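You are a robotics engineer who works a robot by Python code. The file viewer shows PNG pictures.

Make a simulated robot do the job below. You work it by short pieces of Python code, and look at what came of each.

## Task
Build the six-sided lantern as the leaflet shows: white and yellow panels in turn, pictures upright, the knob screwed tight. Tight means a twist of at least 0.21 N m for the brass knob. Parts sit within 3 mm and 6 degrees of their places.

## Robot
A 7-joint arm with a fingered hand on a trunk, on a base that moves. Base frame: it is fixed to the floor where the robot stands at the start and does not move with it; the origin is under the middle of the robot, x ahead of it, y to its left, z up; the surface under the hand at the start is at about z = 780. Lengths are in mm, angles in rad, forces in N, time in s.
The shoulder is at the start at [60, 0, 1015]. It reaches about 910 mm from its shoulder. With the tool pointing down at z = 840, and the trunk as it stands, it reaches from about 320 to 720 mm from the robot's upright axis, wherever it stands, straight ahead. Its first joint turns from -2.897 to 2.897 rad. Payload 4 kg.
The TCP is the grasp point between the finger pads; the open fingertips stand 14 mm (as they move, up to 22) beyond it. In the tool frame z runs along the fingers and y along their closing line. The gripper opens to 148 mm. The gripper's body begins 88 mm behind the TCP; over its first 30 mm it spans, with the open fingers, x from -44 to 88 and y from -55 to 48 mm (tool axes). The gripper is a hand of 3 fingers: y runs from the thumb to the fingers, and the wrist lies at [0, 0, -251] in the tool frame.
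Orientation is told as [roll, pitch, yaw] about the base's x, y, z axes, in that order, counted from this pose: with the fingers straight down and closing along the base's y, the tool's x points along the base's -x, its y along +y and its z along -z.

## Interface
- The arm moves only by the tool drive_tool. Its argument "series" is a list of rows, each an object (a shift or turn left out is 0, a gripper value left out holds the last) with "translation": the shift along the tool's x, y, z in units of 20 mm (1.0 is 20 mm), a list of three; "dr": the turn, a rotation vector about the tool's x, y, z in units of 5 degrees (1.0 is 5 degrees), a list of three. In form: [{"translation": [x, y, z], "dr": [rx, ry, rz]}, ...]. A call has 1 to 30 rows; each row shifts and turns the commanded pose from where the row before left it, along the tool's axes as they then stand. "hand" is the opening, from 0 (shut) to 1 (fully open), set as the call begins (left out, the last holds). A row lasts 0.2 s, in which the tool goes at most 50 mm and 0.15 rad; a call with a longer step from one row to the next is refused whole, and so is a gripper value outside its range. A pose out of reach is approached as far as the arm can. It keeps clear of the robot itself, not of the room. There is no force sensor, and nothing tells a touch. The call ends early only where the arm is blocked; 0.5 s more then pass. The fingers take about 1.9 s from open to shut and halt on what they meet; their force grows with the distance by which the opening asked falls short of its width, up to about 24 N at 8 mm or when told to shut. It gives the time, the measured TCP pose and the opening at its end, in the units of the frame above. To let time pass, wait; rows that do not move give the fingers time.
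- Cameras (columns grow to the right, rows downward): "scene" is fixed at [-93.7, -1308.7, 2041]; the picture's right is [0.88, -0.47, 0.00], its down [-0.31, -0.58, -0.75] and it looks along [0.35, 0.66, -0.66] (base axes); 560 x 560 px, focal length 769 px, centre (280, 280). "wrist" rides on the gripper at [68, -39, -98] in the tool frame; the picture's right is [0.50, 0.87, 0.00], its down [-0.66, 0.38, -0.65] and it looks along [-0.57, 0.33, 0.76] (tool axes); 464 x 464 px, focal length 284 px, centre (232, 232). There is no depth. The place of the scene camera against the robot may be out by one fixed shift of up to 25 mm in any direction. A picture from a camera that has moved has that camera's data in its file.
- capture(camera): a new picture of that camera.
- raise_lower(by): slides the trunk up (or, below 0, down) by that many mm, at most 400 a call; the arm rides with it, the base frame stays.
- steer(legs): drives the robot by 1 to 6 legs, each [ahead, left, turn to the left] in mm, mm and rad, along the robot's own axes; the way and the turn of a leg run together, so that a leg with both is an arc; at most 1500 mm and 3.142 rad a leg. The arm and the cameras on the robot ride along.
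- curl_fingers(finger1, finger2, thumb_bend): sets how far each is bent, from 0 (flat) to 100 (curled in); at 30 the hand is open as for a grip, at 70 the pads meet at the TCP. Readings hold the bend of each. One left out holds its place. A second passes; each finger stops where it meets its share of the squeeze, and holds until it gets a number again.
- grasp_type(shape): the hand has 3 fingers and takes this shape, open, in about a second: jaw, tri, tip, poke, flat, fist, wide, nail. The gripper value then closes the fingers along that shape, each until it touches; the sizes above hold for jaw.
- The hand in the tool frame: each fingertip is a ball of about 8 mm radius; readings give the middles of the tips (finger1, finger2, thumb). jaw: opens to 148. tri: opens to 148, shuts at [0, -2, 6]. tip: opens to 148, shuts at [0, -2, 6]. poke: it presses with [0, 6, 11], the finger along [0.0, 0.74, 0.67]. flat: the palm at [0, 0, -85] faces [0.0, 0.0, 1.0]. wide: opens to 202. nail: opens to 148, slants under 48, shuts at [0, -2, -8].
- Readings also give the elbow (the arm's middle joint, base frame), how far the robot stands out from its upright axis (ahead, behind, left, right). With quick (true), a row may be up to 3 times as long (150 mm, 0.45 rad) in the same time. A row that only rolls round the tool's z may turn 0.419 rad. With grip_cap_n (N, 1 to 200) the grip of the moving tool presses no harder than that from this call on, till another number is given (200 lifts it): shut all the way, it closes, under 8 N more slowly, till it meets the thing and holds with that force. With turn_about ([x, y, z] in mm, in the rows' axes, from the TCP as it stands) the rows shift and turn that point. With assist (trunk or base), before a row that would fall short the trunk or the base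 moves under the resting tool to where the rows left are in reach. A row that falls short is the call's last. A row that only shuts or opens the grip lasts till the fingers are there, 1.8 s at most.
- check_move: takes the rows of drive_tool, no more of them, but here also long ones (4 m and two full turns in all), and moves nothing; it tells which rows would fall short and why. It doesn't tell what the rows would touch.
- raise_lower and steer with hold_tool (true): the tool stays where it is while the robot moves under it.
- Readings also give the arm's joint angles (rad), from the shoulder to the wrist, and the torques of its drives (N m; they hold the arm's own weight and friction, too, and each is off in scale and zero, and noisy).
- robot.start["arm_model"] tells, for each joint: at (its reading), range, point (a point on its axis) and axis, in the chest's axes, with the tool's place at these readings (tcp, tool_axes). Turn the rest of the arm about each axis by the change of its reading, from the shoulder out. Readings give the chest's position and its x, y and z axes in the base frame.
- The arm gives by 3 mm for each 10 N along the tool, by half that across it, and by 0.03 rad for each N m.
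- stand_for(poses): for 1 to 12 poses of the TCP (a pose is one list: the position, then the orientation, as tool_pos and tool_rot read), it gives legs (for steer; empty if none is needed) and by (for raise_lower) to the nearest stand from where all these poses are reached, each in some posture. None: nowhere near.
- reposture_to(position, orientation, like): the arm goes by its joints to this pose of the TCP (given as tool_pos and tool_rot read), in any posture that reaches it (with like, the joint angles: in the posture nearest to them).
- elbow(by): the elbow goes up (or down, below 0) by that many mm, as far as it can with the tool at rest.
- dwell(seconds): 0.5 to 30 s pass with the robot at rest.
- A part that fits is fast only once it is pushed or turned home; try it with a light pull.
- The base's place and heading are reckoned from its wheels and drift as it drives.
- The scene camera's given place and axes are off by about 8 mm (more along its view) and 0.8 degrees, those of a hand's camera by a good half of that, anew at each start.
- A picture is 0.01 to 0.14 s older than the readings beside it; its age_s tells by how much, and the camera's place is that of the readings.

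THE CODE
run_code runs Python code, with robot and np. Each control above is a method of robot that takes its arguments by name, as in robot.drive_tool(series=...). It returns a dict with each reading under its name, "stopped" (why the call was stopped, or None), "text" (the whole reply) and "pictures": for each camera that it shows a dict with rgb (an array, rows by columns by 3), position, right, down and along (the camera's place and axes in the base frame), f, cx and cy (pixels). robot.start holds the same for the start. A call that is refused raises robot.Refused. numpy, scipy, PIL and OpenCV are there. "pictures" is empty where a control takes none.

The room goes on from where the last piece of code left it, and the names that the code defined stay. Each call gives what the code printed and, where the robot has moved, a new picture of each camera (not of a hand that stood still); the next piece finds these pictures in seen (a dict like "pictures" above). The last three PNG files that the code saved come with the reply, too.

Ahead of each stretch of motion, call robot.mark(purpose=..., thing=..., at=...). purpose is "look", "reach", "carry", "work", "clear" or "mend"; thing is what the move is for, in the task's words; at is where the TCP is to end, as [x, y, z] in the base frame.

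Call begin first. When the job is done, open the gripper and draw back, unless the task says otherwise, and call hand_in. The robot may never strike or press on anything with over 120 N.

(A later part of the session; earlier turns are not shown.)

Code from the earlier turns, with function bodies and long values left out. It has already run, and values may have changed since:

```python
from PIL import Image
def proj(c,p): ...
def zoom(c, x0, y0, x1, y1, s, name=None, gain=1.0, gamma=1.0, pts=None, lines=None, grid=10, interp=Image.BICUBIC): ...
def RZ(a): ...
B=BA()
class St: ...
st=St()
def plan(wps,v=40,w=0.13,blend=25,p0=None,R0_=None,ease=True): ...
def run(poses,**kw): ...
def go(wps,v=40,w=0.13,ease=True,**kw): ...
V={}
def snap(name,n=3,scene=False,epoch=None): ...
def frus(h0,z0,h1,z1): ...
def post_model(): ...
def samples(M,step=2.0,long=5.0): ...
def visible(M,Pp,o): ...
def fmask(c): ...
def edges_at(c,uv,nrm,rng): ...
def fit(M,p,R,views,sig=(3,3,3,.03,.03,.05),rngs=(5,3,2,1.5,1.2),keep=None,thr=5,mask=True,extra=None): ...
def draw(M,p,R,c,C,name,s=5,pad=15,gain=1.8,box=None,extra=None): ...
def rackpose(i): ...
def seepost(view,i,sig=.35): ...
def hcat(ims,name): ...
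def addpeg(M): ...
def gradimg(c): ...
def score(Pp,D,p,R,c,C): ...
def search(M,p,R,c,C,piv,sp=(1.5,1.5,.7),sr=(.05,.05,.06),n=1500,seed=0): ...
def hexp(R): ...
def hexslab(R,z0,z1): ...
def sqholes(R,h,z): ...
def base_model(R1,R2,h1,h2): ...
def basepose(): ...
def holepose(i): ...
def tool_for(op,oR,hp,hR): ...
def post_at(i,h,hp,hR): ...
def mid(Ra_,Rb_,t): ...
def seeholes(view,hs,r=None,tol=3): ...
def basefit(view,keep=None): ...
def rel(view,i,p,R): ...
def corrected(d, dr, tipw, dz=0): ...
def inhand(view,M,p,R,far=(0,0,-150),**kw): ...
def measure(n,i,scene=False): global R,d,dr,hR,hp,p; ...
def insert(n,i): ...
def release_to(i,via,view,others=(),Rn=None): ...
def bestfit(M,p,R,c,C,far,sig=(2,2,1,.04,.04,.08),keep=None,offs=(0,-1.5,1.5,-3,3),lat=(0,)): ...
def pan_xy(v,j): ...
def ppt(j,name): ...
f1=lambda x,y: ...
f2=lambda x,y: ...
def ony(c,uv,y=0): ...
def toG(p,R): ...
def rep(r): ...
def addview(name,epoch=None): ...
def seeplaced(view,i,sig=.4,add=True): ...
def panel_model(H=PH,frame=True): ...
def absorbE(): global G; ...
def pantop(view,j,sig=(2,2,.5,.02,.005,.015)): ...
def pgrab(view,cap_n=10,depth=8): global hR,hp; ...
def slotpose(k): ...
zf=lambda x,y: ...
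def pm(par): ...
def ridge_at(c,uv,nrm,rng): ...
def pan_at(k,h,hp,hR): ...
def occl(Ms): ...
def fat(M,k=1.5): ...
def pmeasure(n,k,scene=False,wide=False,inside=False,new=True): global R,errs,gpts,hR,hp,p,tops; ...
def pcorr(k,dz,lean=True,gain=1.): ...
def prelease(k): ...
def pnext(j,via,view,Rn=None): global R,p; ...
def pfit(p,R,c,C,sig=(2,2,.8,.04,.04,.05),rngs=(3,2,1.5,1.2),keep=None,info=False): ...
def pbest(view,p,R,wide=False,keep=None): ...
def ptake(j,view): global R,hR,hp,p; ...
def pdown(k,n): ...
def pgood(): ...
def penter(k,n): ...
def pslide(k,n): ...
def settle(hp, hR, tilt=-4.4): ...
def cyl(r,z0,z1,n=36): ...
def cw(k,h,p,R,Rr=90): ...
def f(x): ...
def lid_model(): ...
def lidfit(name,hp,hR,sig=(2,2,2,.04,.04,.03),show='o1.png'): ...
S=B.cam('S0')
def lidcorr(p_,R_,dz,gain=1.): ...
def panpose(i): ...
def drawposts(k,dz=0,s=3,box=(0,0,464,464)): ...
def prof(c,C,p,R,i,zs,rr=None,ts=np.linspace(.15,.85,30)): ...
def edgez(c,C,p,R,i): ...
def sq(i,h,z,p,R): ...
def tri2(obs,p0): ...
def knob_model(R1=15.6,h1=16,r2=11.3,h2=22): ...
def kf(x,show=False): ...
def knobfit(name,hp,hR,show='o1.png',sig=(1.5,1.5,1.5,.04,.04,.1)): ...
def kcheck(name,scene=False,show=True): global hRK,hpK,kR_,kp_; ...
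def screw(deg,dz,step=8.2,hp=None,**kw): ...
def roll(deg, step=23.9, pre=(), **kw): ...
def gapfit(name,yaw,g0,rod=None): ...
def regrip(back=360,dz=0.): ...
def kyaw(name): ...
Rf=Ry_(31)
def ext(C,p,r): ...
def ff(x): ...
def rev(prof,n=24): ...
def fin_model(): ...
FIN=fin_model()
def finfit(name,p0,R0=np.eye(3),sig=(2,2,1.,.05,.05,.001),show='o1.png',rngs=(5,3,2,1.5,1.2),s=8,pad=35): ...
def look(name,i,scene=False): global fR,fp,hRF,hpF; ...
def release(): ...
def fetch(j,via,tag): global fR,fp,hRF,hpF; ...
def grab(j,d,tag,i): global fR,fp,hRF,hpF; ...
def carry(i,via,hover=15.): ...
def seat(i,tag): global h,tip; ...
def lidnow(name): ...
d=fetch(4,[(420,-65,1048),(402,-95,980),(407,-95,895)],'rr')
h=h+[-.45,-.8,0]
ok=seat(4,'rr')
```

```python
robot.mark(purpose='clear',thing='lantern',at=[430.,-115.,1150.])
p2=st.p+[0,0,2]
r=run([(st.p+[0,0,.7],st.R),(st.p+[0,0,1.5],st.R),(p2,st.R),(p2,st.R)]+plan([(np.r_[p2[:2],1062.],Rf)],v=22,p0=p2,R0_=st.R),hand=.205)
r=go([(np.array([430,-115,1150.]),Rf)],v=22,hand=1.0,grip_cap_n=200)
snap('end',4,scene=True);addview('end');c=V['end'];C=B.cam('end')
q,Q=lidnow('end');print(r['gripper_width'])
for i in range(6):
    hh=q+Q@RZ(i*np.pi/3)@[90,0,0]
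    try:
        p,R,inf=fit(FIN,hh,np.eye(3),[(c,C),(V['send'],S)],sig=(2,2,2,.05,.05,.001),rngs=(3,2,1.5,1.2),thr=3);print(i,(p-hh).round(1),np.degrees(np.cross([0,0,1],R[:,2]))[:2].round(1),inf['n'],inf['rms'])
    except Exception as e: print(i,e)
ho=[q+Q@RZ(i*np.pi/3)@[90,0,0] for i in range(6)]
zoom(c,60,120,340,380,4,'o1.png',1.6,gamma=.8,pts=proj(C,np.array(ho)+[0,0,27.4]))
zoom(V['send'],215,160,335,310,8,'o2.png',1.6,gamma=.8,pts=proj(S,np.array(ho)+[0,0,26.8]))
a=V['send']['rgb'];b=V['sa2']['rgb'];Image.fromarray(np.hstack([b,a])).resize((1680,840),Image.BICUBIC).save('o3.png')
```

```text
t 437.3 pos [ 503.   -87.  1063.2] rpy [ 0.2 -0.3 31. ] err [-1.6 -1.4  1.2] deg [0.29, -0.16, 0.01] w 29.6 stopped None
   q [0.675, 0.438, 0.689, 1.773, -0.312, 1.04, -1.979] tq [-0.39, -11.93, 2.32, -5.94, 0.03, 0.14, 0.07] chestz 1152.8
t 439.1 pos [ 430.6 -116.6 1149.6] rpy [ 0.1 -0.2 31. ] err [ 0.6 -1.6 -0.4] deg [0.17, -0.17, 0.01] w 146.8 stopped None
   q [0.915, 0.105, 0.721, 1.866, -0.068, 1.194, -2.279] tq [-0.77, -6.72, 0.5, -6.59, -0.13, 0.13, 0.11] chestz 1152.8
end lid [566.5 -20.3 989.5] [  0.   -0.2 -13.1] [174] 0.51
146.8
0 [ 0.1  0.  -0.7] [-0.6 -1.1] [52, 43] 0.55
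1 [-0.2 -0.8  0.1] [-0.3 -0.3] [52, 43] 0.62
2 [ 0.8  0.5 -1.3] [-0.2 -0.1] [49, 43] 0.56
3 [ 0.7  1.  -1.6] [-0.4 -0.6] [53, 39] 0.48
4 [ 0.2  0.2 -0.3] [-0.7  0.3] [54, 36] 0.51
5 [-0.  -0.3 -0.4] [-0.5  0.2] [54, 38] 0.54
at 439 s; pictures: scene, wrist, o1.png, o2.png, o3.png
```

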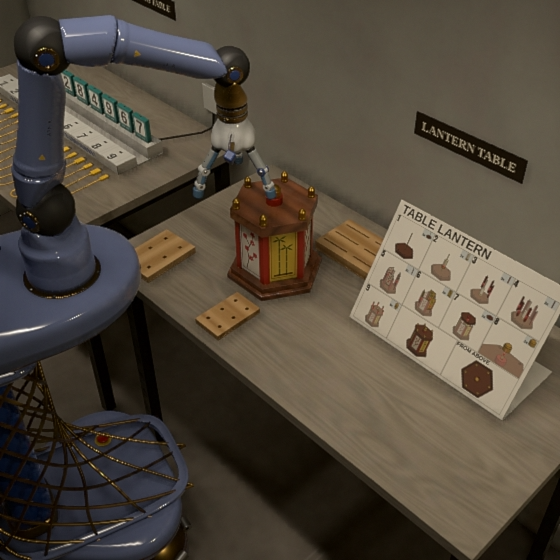

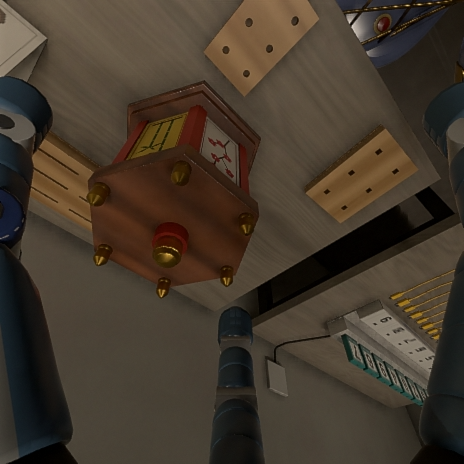

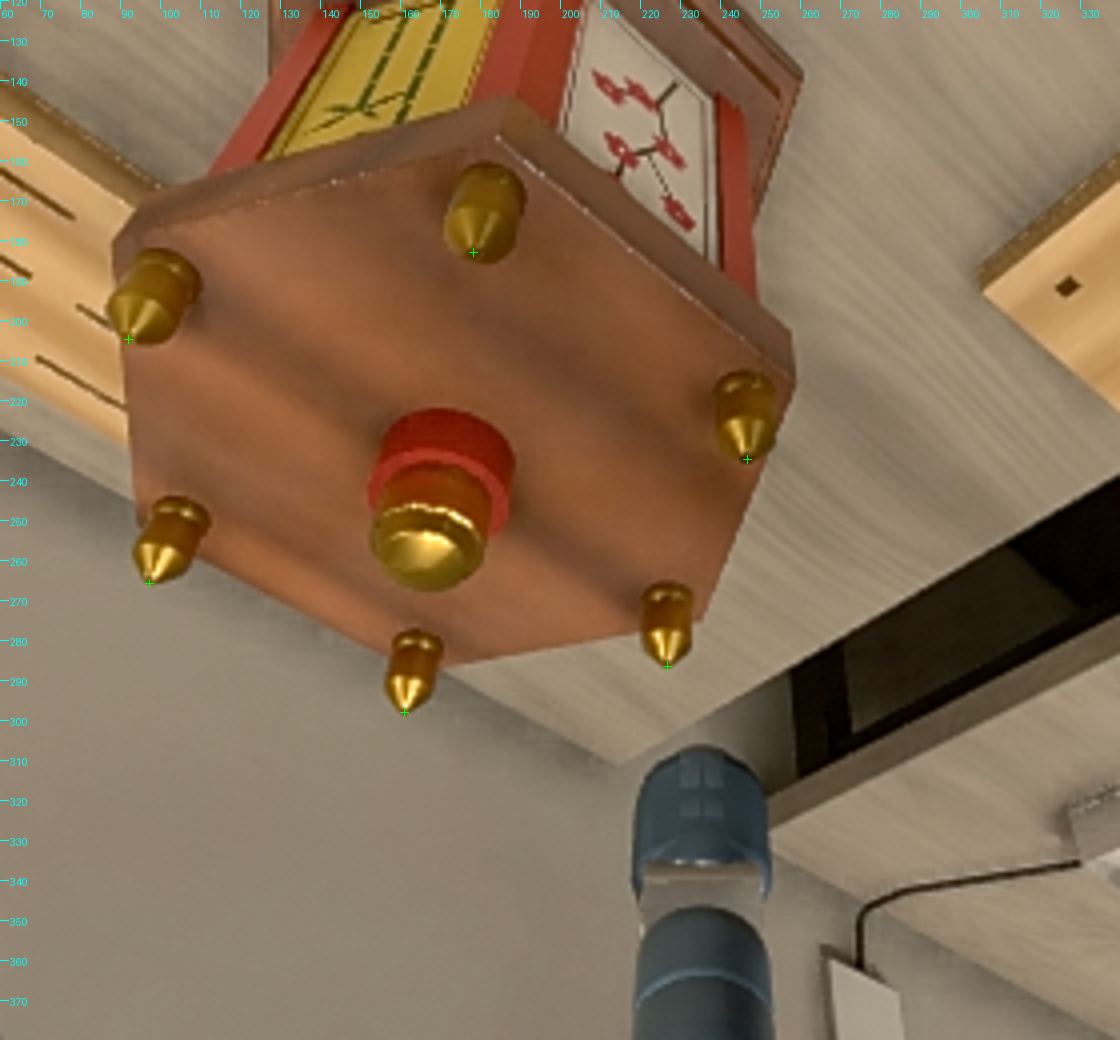

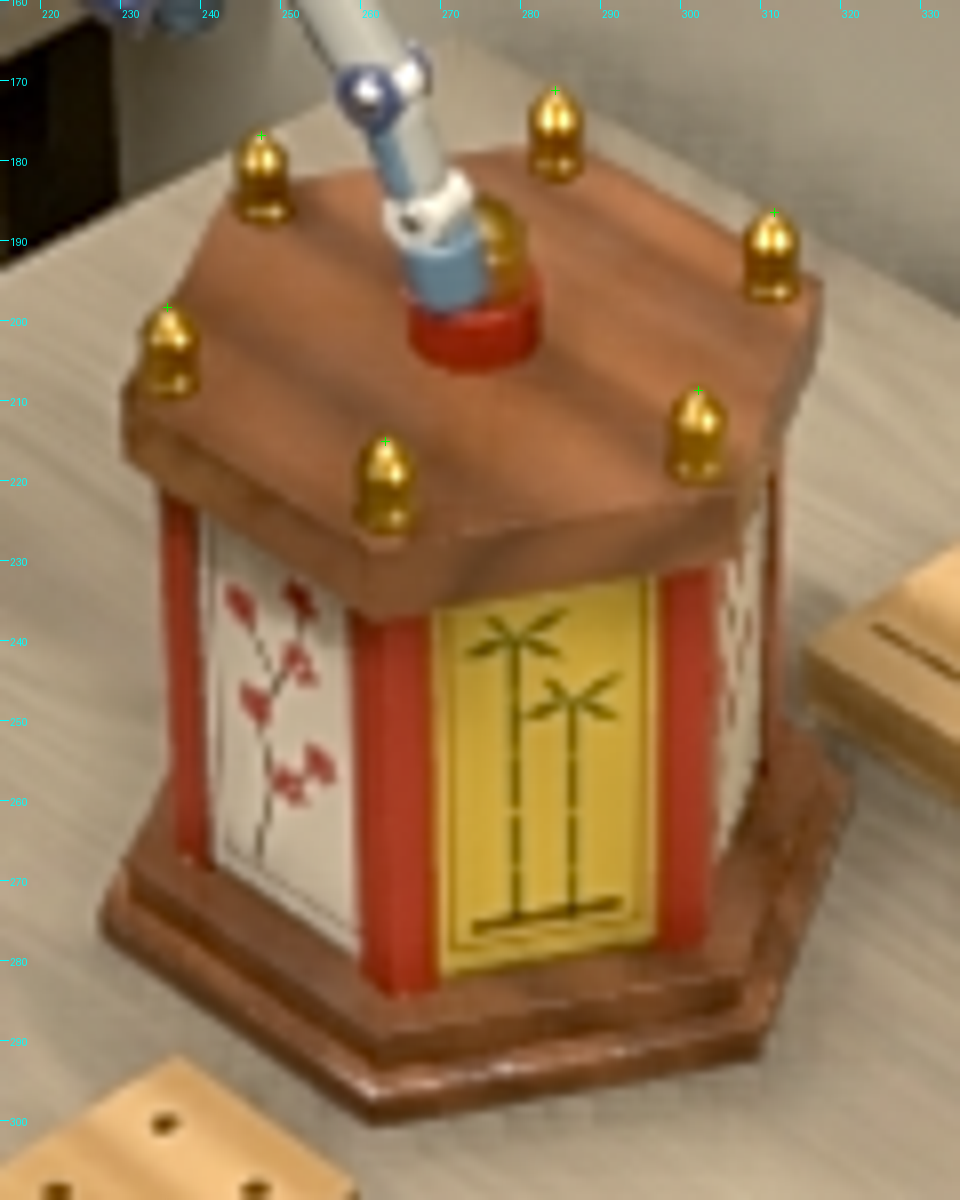

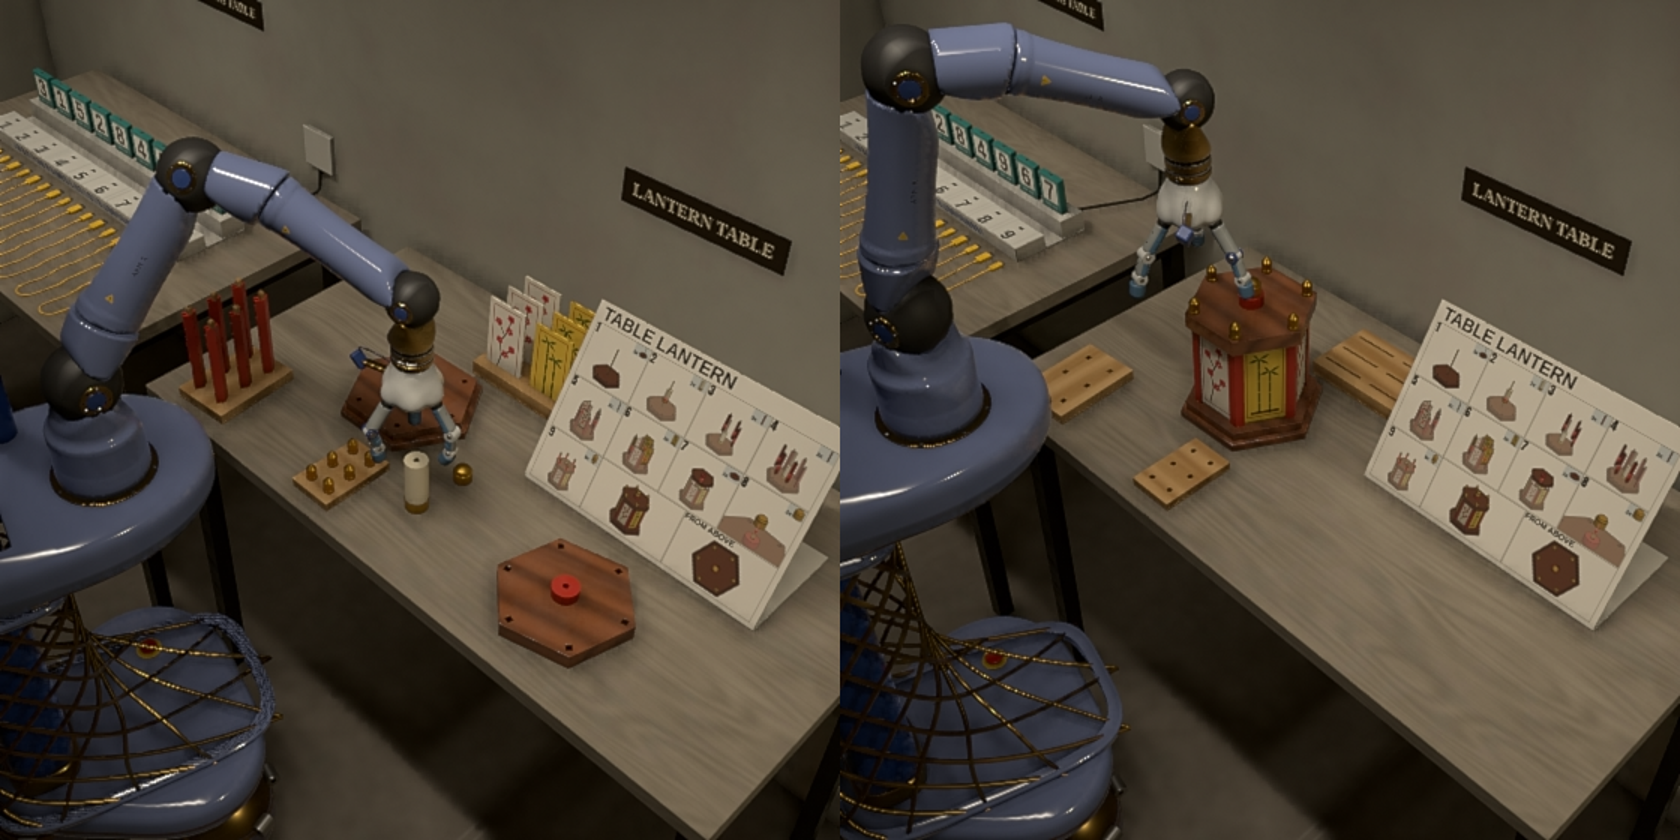

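Request:
hand_in()

```text
Handed in.
```

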